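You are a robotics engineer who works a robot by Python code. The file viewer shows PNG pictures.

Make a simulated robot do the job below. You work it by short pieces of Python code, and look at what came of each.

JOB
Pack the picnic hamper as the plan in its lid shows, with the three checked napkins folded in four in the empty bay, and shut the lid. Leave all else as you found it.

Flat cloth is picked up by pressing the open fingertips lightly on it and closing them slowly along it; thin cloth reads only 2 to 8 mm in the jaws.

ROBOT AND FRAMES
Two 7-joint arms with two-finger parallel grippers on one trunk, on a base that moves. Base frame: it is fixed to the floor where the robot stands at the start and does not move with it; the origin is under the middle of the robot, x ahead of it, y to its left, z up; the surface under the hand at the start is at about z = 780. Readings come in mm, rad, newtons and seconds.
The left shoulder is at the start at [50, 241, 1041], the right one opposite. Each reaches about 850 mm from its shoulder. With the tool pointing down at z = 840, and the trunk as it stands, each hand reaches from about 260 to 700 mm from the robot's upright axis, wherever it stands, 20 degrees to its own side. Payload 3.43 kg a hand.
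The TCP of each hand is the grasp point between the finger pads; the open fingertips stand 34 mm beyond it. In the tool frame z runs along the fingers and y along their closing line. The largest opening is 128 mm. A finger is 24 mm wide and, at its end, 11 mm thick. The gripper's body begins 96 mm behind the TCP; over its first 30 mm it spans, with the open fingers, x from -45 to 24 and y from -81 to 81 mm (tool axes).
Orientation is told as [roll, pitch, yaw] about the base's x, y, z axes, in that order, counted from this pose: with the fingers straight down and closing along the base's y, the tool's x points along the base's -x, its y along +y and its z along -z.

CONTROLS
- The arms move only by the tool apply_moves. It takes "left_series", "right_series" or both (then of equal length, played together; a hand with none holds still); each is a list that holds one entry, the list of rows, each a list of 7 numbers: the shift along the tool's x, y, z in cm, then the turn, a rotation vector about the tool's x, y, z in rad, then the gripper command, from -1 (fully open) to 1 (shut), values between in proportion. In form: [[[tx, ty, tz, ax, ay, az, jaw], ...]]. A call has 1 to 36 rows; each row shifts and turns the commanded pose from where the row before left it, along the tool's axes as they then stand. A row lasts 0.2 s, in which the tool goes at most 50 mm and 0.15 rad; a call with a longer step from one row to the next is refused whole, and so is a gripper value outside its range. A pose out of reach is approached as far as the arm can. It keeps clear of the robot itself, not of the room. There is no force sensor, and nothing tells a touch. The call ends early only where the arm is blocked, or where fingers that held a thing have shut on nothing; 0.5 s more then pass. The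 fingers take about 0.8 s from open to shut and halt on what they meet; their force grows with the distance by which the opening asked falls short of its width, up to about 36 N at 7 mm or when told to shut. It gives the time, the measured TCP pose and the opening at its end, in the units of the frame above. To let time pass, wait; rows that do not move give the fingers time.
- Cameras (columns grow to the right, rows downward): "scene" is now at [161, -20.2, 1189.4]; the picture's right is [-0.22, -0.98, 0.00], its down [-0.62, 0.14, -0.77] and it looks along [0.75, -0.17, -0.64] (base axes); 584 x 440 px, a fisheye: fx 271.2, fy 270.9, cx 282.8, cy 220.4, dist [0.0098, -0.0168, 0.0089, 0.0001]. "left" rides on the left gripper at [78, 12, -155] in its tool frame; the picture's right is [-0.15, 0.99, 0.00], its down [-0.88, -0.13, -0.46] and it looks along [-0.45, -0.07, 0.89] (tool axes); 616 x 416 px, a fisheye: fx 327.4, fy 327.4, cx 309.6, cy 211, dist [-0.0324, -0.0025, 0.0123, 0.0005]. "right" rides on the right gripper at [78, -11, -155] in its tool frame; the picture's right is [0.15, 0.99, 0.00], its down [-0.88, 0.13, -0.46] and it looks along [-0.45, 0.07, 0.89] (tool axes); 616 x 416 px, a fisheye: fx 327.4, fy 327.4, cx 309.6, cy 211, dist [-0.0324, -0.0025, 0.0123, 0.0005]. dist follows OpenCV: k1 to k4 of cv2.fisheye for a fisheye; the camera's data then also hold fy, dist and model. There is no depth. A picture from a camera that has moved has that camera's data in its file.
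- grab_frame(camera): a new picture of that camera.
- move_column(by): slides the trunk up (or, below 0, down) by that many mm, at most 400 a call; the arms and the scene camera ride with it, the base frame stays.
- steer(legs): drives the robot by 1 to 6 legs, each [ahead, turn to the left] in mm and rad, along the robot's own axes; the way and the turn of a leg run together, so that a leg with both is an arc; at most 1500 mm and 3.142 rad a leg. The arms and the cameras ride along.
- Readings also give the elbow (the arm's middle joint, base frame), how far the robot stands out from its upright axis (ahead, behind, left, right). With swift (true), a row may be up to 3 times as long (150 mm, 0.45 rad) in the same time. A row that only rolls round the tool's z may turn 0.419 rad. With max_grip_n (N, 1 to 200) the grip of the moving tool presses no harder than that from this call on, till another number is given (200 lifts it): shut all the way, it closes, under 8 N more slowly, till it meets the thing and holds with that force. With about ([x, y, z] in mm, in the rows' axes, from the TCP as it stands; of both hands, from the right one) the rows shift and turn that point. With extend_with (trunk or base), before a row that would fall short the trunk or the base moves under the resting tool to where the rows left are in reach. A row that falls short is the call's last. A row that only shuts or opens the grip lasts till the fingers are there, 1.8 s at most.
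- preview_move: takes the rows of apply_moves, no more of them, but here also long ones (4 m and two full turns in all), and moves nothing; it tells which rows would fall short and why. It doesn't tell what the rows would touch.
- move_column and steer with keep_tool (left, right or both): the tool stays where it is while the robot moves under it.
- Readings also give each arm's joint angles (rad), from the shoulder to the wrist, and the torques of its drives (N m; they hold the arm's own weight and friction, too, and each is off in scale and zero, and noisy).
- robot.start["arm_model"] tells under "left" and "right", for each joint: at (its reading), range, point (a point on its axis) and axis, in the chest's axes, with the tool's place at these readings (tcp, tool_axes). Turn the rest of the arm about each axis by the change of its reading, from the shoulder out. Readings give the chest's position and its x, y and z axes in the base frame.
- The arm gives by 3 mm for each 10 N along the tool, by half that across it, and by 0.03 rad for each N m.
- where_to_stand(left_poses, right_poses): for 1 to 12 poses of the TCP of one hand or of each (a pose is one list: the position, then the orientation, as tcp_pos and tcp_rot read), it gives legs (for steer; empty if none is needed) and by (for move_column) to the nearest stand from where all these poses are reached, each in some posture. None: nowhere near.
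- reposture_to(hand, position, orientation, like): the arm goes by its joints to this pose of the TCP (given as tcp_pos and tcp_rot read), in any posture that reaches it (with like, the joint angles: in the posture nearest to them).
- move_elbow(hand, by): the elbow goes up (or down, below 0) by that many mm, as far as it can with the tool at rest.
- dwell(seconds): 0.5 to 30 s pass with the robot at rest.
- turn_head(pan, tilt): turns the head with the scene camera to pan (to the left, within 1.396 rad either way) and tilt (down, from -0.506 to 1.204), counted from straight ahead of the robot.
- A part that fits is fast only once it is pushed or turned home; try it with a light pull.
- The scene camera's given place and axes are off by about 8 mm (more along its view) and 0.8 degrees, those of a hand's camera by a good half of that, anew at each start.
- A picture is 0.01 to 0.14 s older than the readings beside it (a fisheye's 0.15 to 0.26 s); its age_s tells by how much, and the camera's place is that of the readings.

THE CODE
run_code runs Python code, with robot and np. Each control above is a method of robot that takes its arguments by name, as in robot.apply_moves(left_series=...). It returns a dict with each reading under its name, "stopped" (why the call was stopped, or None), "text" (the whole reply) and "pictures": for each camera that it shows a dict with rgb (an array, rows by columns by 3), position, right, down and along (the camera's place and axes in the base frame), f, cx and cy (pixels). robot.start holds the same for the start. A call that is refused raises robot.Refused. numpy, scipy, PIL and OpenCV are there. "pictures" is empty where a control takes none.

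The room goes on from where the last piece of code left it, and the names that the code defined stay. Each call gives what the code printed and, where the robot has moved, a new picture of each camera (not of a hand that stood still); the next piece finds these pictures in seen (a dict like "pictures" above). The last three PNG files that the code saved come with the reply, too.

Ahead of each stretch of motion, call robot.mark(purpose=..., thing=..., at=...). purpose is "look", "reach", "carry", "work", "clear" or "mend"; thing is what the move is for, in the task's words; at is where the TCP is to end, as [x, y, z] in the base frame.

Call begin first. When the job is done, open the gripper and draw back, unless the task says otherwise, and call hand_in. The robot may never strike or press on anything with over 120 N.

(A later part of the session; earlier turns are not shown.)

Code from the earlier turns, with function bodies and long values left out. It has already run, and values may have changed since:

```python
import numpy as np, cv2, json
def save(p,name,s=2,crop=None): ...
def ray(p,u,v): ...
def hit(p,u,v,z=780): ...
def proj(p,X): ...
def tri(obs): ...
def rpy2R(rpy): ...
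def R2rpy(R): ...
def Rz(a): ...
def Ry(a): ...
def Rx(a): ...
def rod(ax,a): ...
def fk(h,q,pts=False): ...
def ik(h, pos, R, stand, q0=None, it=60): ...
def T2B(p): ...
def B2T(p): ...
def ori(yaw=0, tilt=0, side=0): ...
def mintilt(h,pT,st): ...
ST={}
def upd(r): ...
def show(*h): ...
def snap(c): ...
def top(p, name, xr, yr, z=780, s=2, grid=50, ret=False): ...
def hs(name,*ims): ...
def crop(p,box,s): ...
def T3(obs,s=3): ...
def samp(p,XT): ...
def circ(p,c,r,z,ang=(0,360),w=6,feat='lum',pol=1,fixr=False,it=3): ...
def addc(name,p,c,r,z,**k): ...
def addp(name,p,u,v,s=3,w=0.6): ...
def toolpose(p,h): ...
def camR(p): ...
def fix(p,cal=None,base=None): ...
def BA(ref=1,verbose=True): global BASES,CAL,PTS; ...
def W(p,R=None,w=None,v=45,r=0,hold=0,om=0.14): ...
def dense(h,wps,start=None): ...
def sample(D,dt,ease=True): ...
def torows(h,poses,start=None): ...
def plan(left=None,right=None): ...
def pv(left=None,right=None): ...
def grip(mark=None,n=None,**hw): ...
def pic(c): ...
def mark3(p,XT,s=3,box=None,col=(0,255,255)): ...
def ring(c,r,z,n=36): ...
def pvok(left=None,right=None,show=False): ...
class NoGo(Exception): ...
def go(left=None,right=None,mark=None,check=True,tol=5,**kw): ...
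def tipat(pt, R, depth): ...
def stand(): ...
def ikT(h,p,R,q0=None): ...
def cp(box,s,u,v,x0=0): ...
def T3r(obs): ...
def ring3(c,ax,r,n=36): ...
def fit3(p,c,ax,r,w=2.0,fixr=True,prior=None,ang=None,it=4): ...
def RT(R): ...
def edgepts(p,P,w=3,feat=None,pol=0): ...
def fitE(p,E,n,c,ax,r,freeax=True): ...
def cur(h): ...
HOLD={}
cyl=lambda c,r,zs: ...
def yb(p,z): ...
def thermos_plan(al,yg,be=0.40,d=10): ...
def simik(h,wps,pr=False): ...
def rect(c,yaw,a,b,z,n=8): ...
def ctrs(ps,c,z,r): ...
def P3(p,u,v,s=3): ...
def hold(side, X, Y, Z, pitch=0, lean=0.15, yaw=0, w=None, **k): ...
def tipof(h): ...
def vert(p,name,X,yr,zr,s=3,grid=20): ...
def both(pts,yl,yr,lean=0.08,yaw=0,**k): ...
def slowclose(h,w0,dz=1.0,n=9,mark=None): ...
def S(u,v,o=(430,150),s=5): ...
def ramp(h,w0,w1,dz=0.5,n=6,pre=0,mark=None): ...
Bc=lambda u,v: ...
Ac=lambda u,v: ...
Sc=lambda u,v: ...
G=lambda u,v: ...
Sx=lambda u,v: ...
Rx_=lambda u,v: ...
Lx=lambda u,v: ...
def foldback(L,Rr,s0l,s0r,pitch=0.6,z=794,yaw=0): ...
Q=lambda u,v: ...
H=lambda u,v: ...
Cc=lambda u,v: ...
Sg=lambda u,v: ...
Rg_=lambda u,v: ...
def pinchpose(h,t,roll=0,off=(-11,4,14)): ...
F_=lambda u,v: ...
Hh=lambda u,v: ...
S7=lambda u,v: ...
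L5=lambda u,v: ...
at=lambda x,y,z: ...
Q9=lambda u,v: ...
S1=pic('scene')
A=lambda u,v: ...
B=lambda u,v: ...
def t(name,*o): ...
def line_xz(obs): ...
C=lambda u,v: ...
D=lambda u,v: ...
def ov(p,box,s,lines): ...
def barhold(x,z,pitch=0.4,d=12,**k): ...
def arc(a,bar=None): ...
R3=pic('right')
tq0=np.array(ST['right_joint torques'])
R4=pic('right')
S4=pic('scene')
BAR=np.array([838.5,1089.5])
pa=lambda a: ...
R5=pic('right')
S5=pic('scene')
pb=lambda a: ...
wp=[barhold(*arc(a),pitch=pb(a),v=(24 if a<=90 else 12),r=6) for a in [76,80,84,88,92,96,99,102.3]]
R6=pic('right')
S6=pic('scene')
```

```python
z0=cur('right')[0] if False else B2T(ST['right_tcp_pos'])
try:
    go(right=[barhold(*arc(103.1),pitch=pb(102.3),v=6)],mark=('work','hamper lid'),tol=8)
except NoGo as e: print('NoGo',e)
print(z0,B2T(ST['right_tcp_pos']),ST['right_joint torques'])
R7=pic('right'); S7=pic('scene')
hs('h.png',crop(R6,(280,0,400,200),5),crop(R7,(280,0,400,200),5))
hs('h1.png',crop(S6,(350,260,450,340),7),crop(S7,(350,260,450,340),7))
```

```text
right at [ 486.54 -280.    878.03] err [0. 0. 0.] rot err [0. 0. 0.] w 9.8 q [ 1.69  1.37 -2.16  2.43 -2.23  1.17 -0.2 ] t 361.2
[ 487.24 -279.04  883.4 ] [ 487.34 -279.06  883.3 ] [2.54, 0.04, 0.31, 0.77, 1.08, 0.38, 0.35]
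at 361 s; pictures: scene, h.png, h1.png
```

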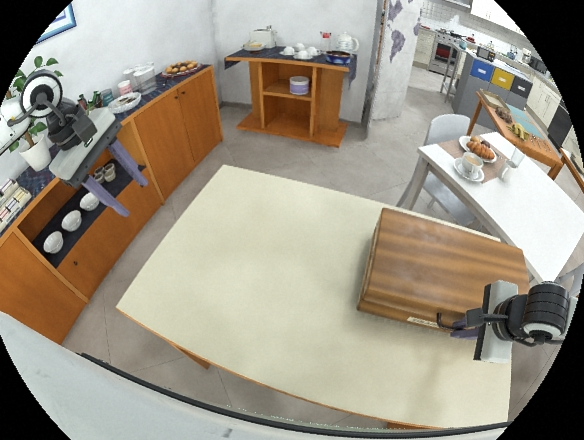

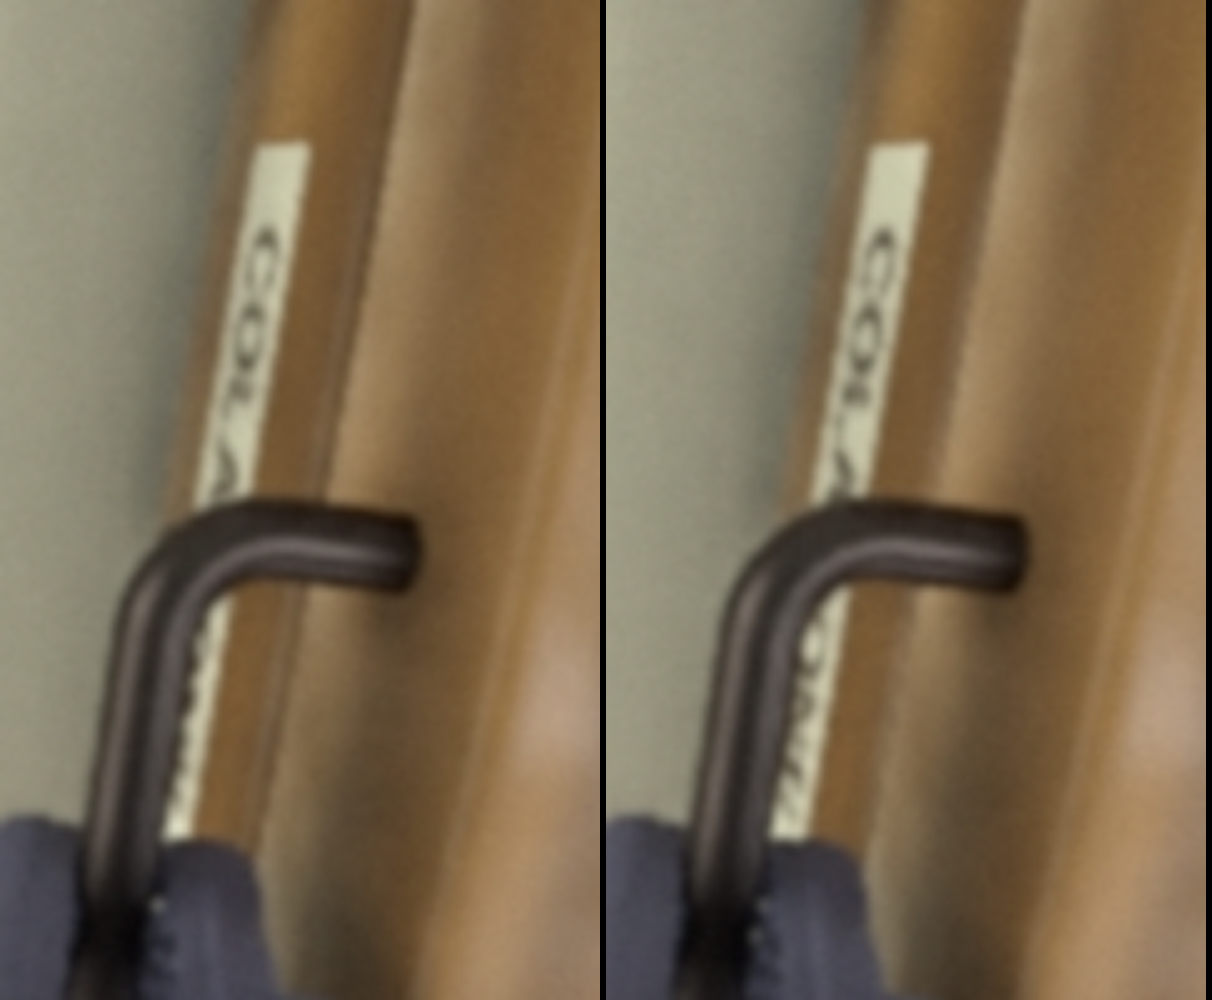

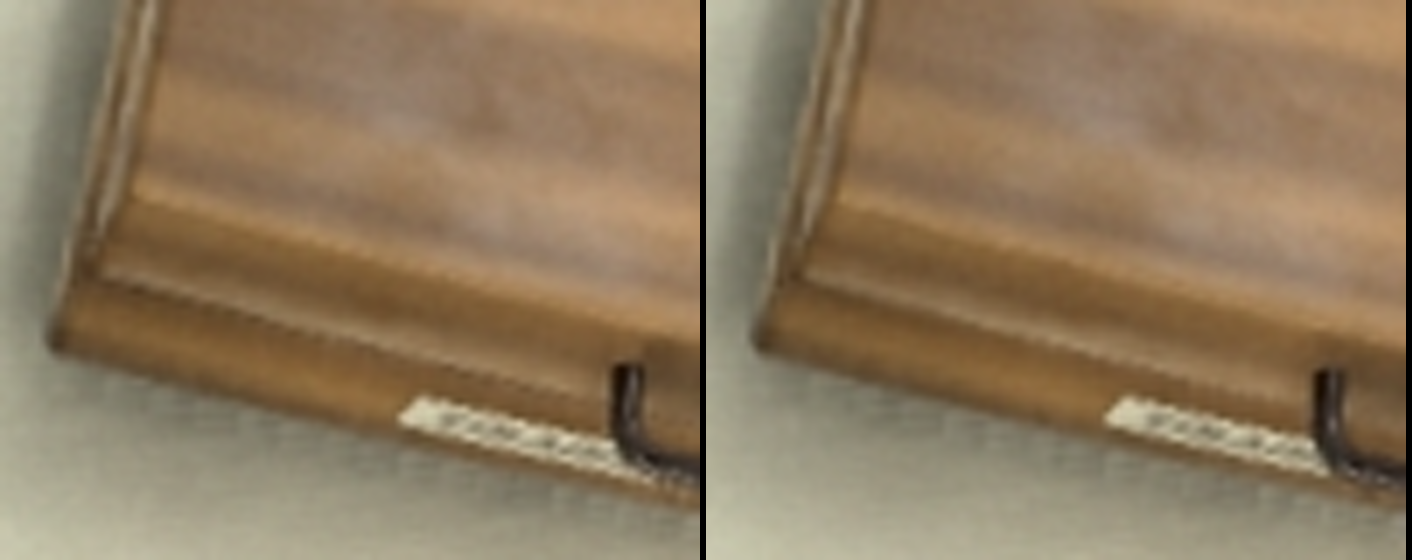

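```python
b=arc(102.3); P=pb(102.3)
wp=[barhold(*b,pitch=P,d=-10,w=18,v=14,r=6),hold(-1,487,-284,915,pitch=0.17,lean=0,w=24,v=30,r=15),hold(-1,470,-380,1000,pitch=0.0,lean=0,w=80)]
print(simik('right',wp), pvok(right=wp))
grip(right=18,mark=('clear','hamper lid'))
HOLD['right']=False
print(ST['right_grip_width'],B2T(ST['right_tcp_pos']))
if ST['right_grip_width']>14:
    go(right=wp,mark=('clear','hamper lid'),max_grip_n=200); show()
R8=pic('right'); S8=pic('scene')
save(R8,'rc.png',2)
hs('h1.png',crop(S8,(340,190,584,380),5))
```

```text
(np.float64(0.1), array([0.88, 0.93, 0.4 , 0.05, 0.64, 0.23, 2.18])) True
right grip 17.9 [ 486.02 -280.64  877.1 ] None
17.9 [ 486.02 -280.64  877.1 ]
right at [ 469.34 -380.89 1033.5 ] err [-0.66 -0.89 -0.5 ] rot err [ 0.7 -0.   0.3] w 80.3 q [ 2.01  1.65 -1.77  2.22 -1.45  1.77 -0.83] t 364.3
left T [ 462.09  402.44 1062.8 ] z [ 0.24 -0.08 -0.97] y [-0.97 -0.   -0.24] w 59.7 q [2.171, 1.415, -1.96, 2.007, -1.433, 1.464, -1.15] elb [ 127.71  525.38 1243.  ]
right T [ 469.34 -380.89 1033.5 ] z [ 0.    0.01 -1.  ] y [1.   0.01 0.  ] w 80.3 q [2.007, 1.651, -1.773, 2.217, -1.45, 1.766, -0.834] elb [ 239.02 -566.83 1206.  ]
stop None t 364.3 robot [108.7, -8.8, 0.343] chest [109.0, -8.9, 1211.9]
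at 364 s; pictures: scene, right, rc.png, h1.png
```

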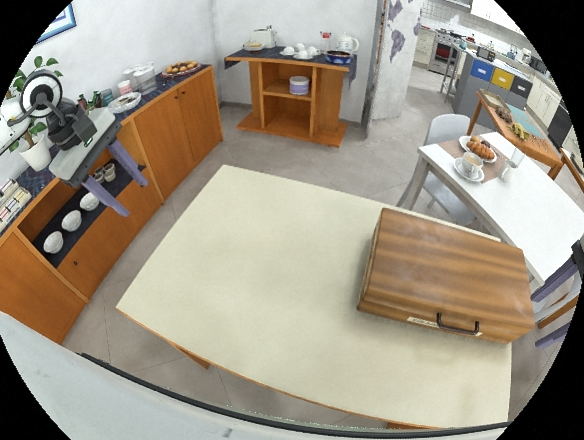

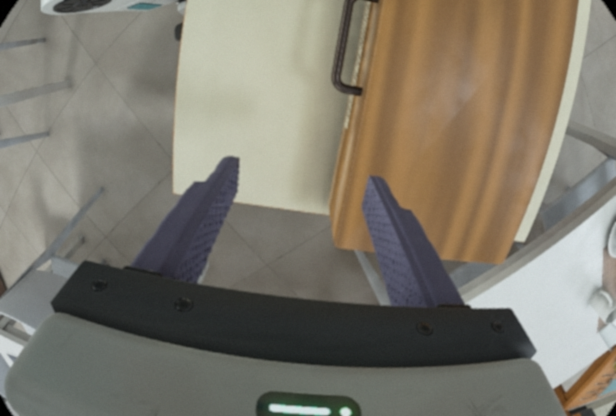

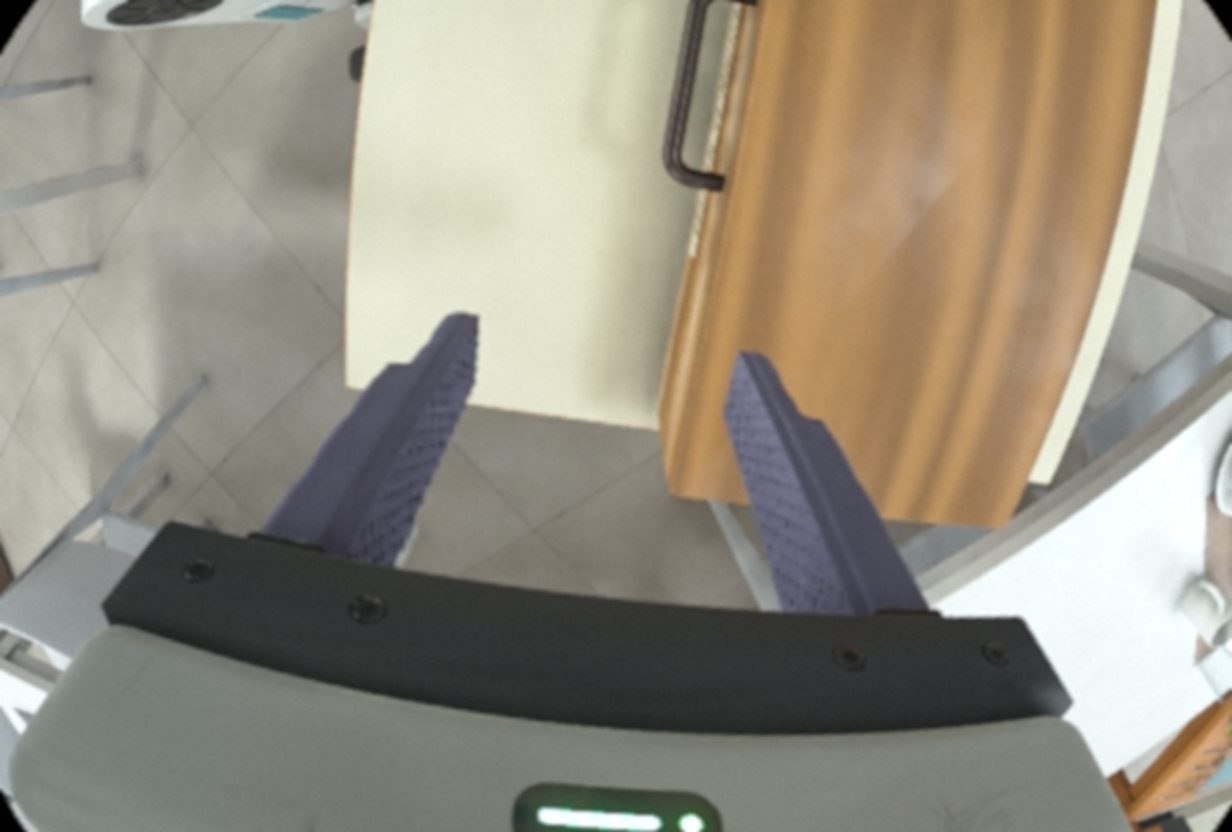

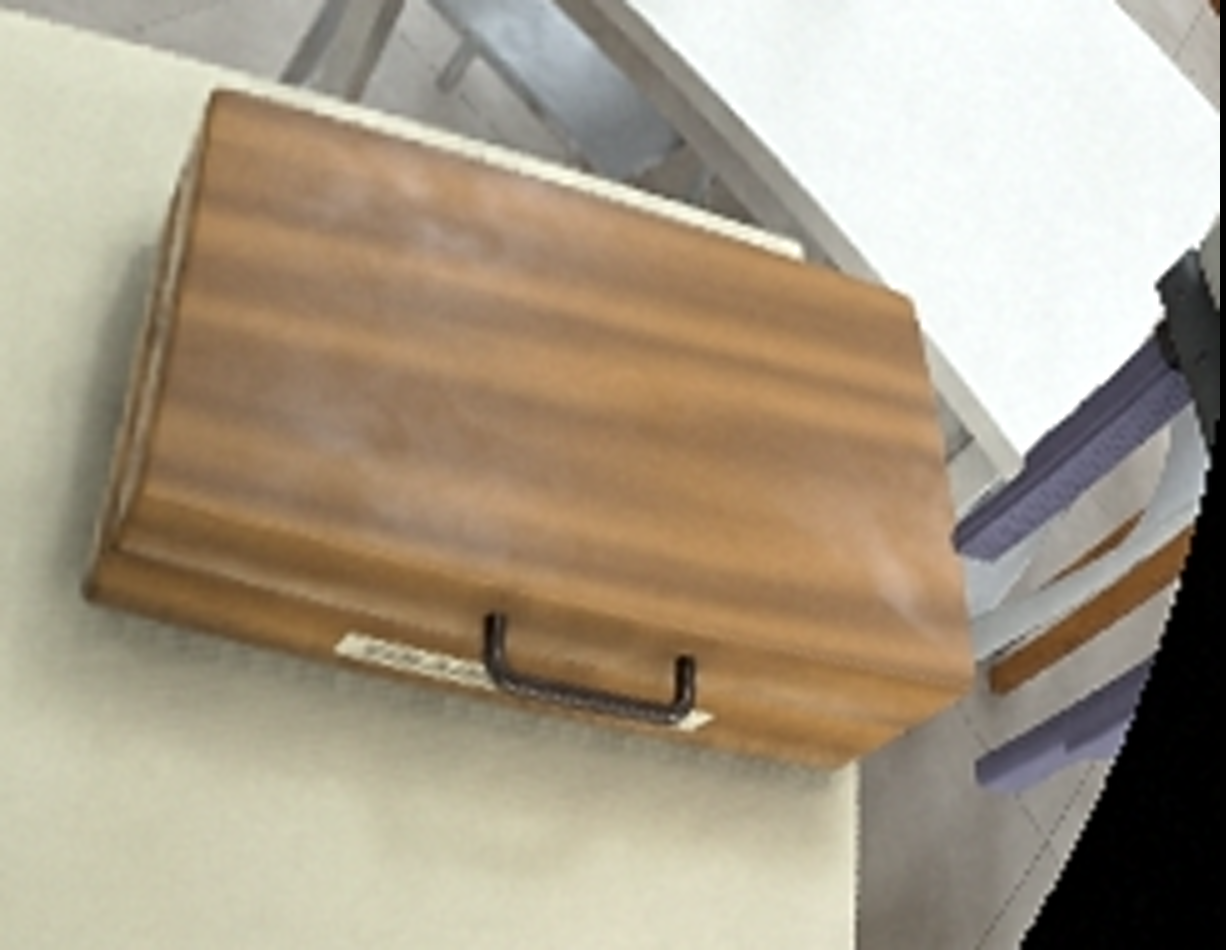

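```python
S9=pic('scene')
hs('h1.png',crop(S1,(345,260,545,355),3),crop(S9,(345,260,545,355),3))
hs('h.png',crop(S7,(350,260,450,340),7),crop(S9,(350,260,450,340),7))
print(ST['left_grip_width'],ST['right_grip_width'])
```

```text
59.7 80.3
at 364 s; pictures: h1.png, h.png
```

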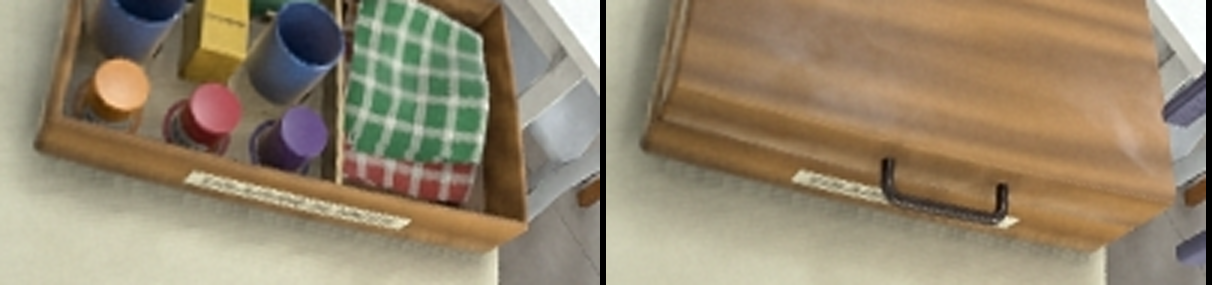

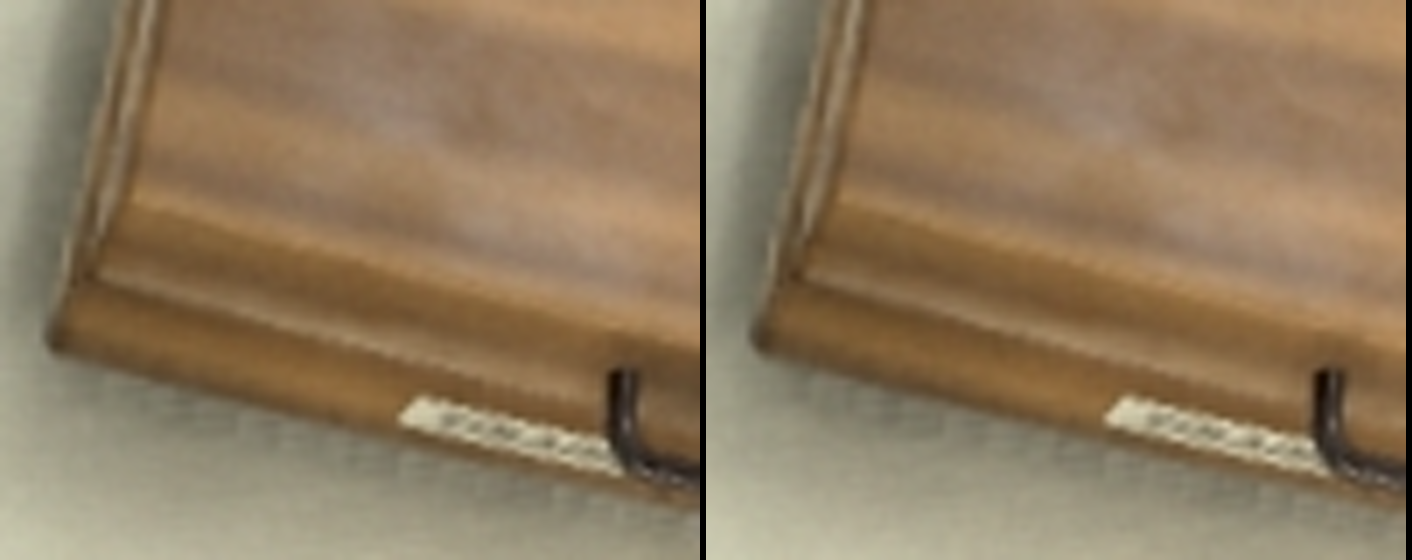

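Request:
hand_in()

```text
Handed in.
```

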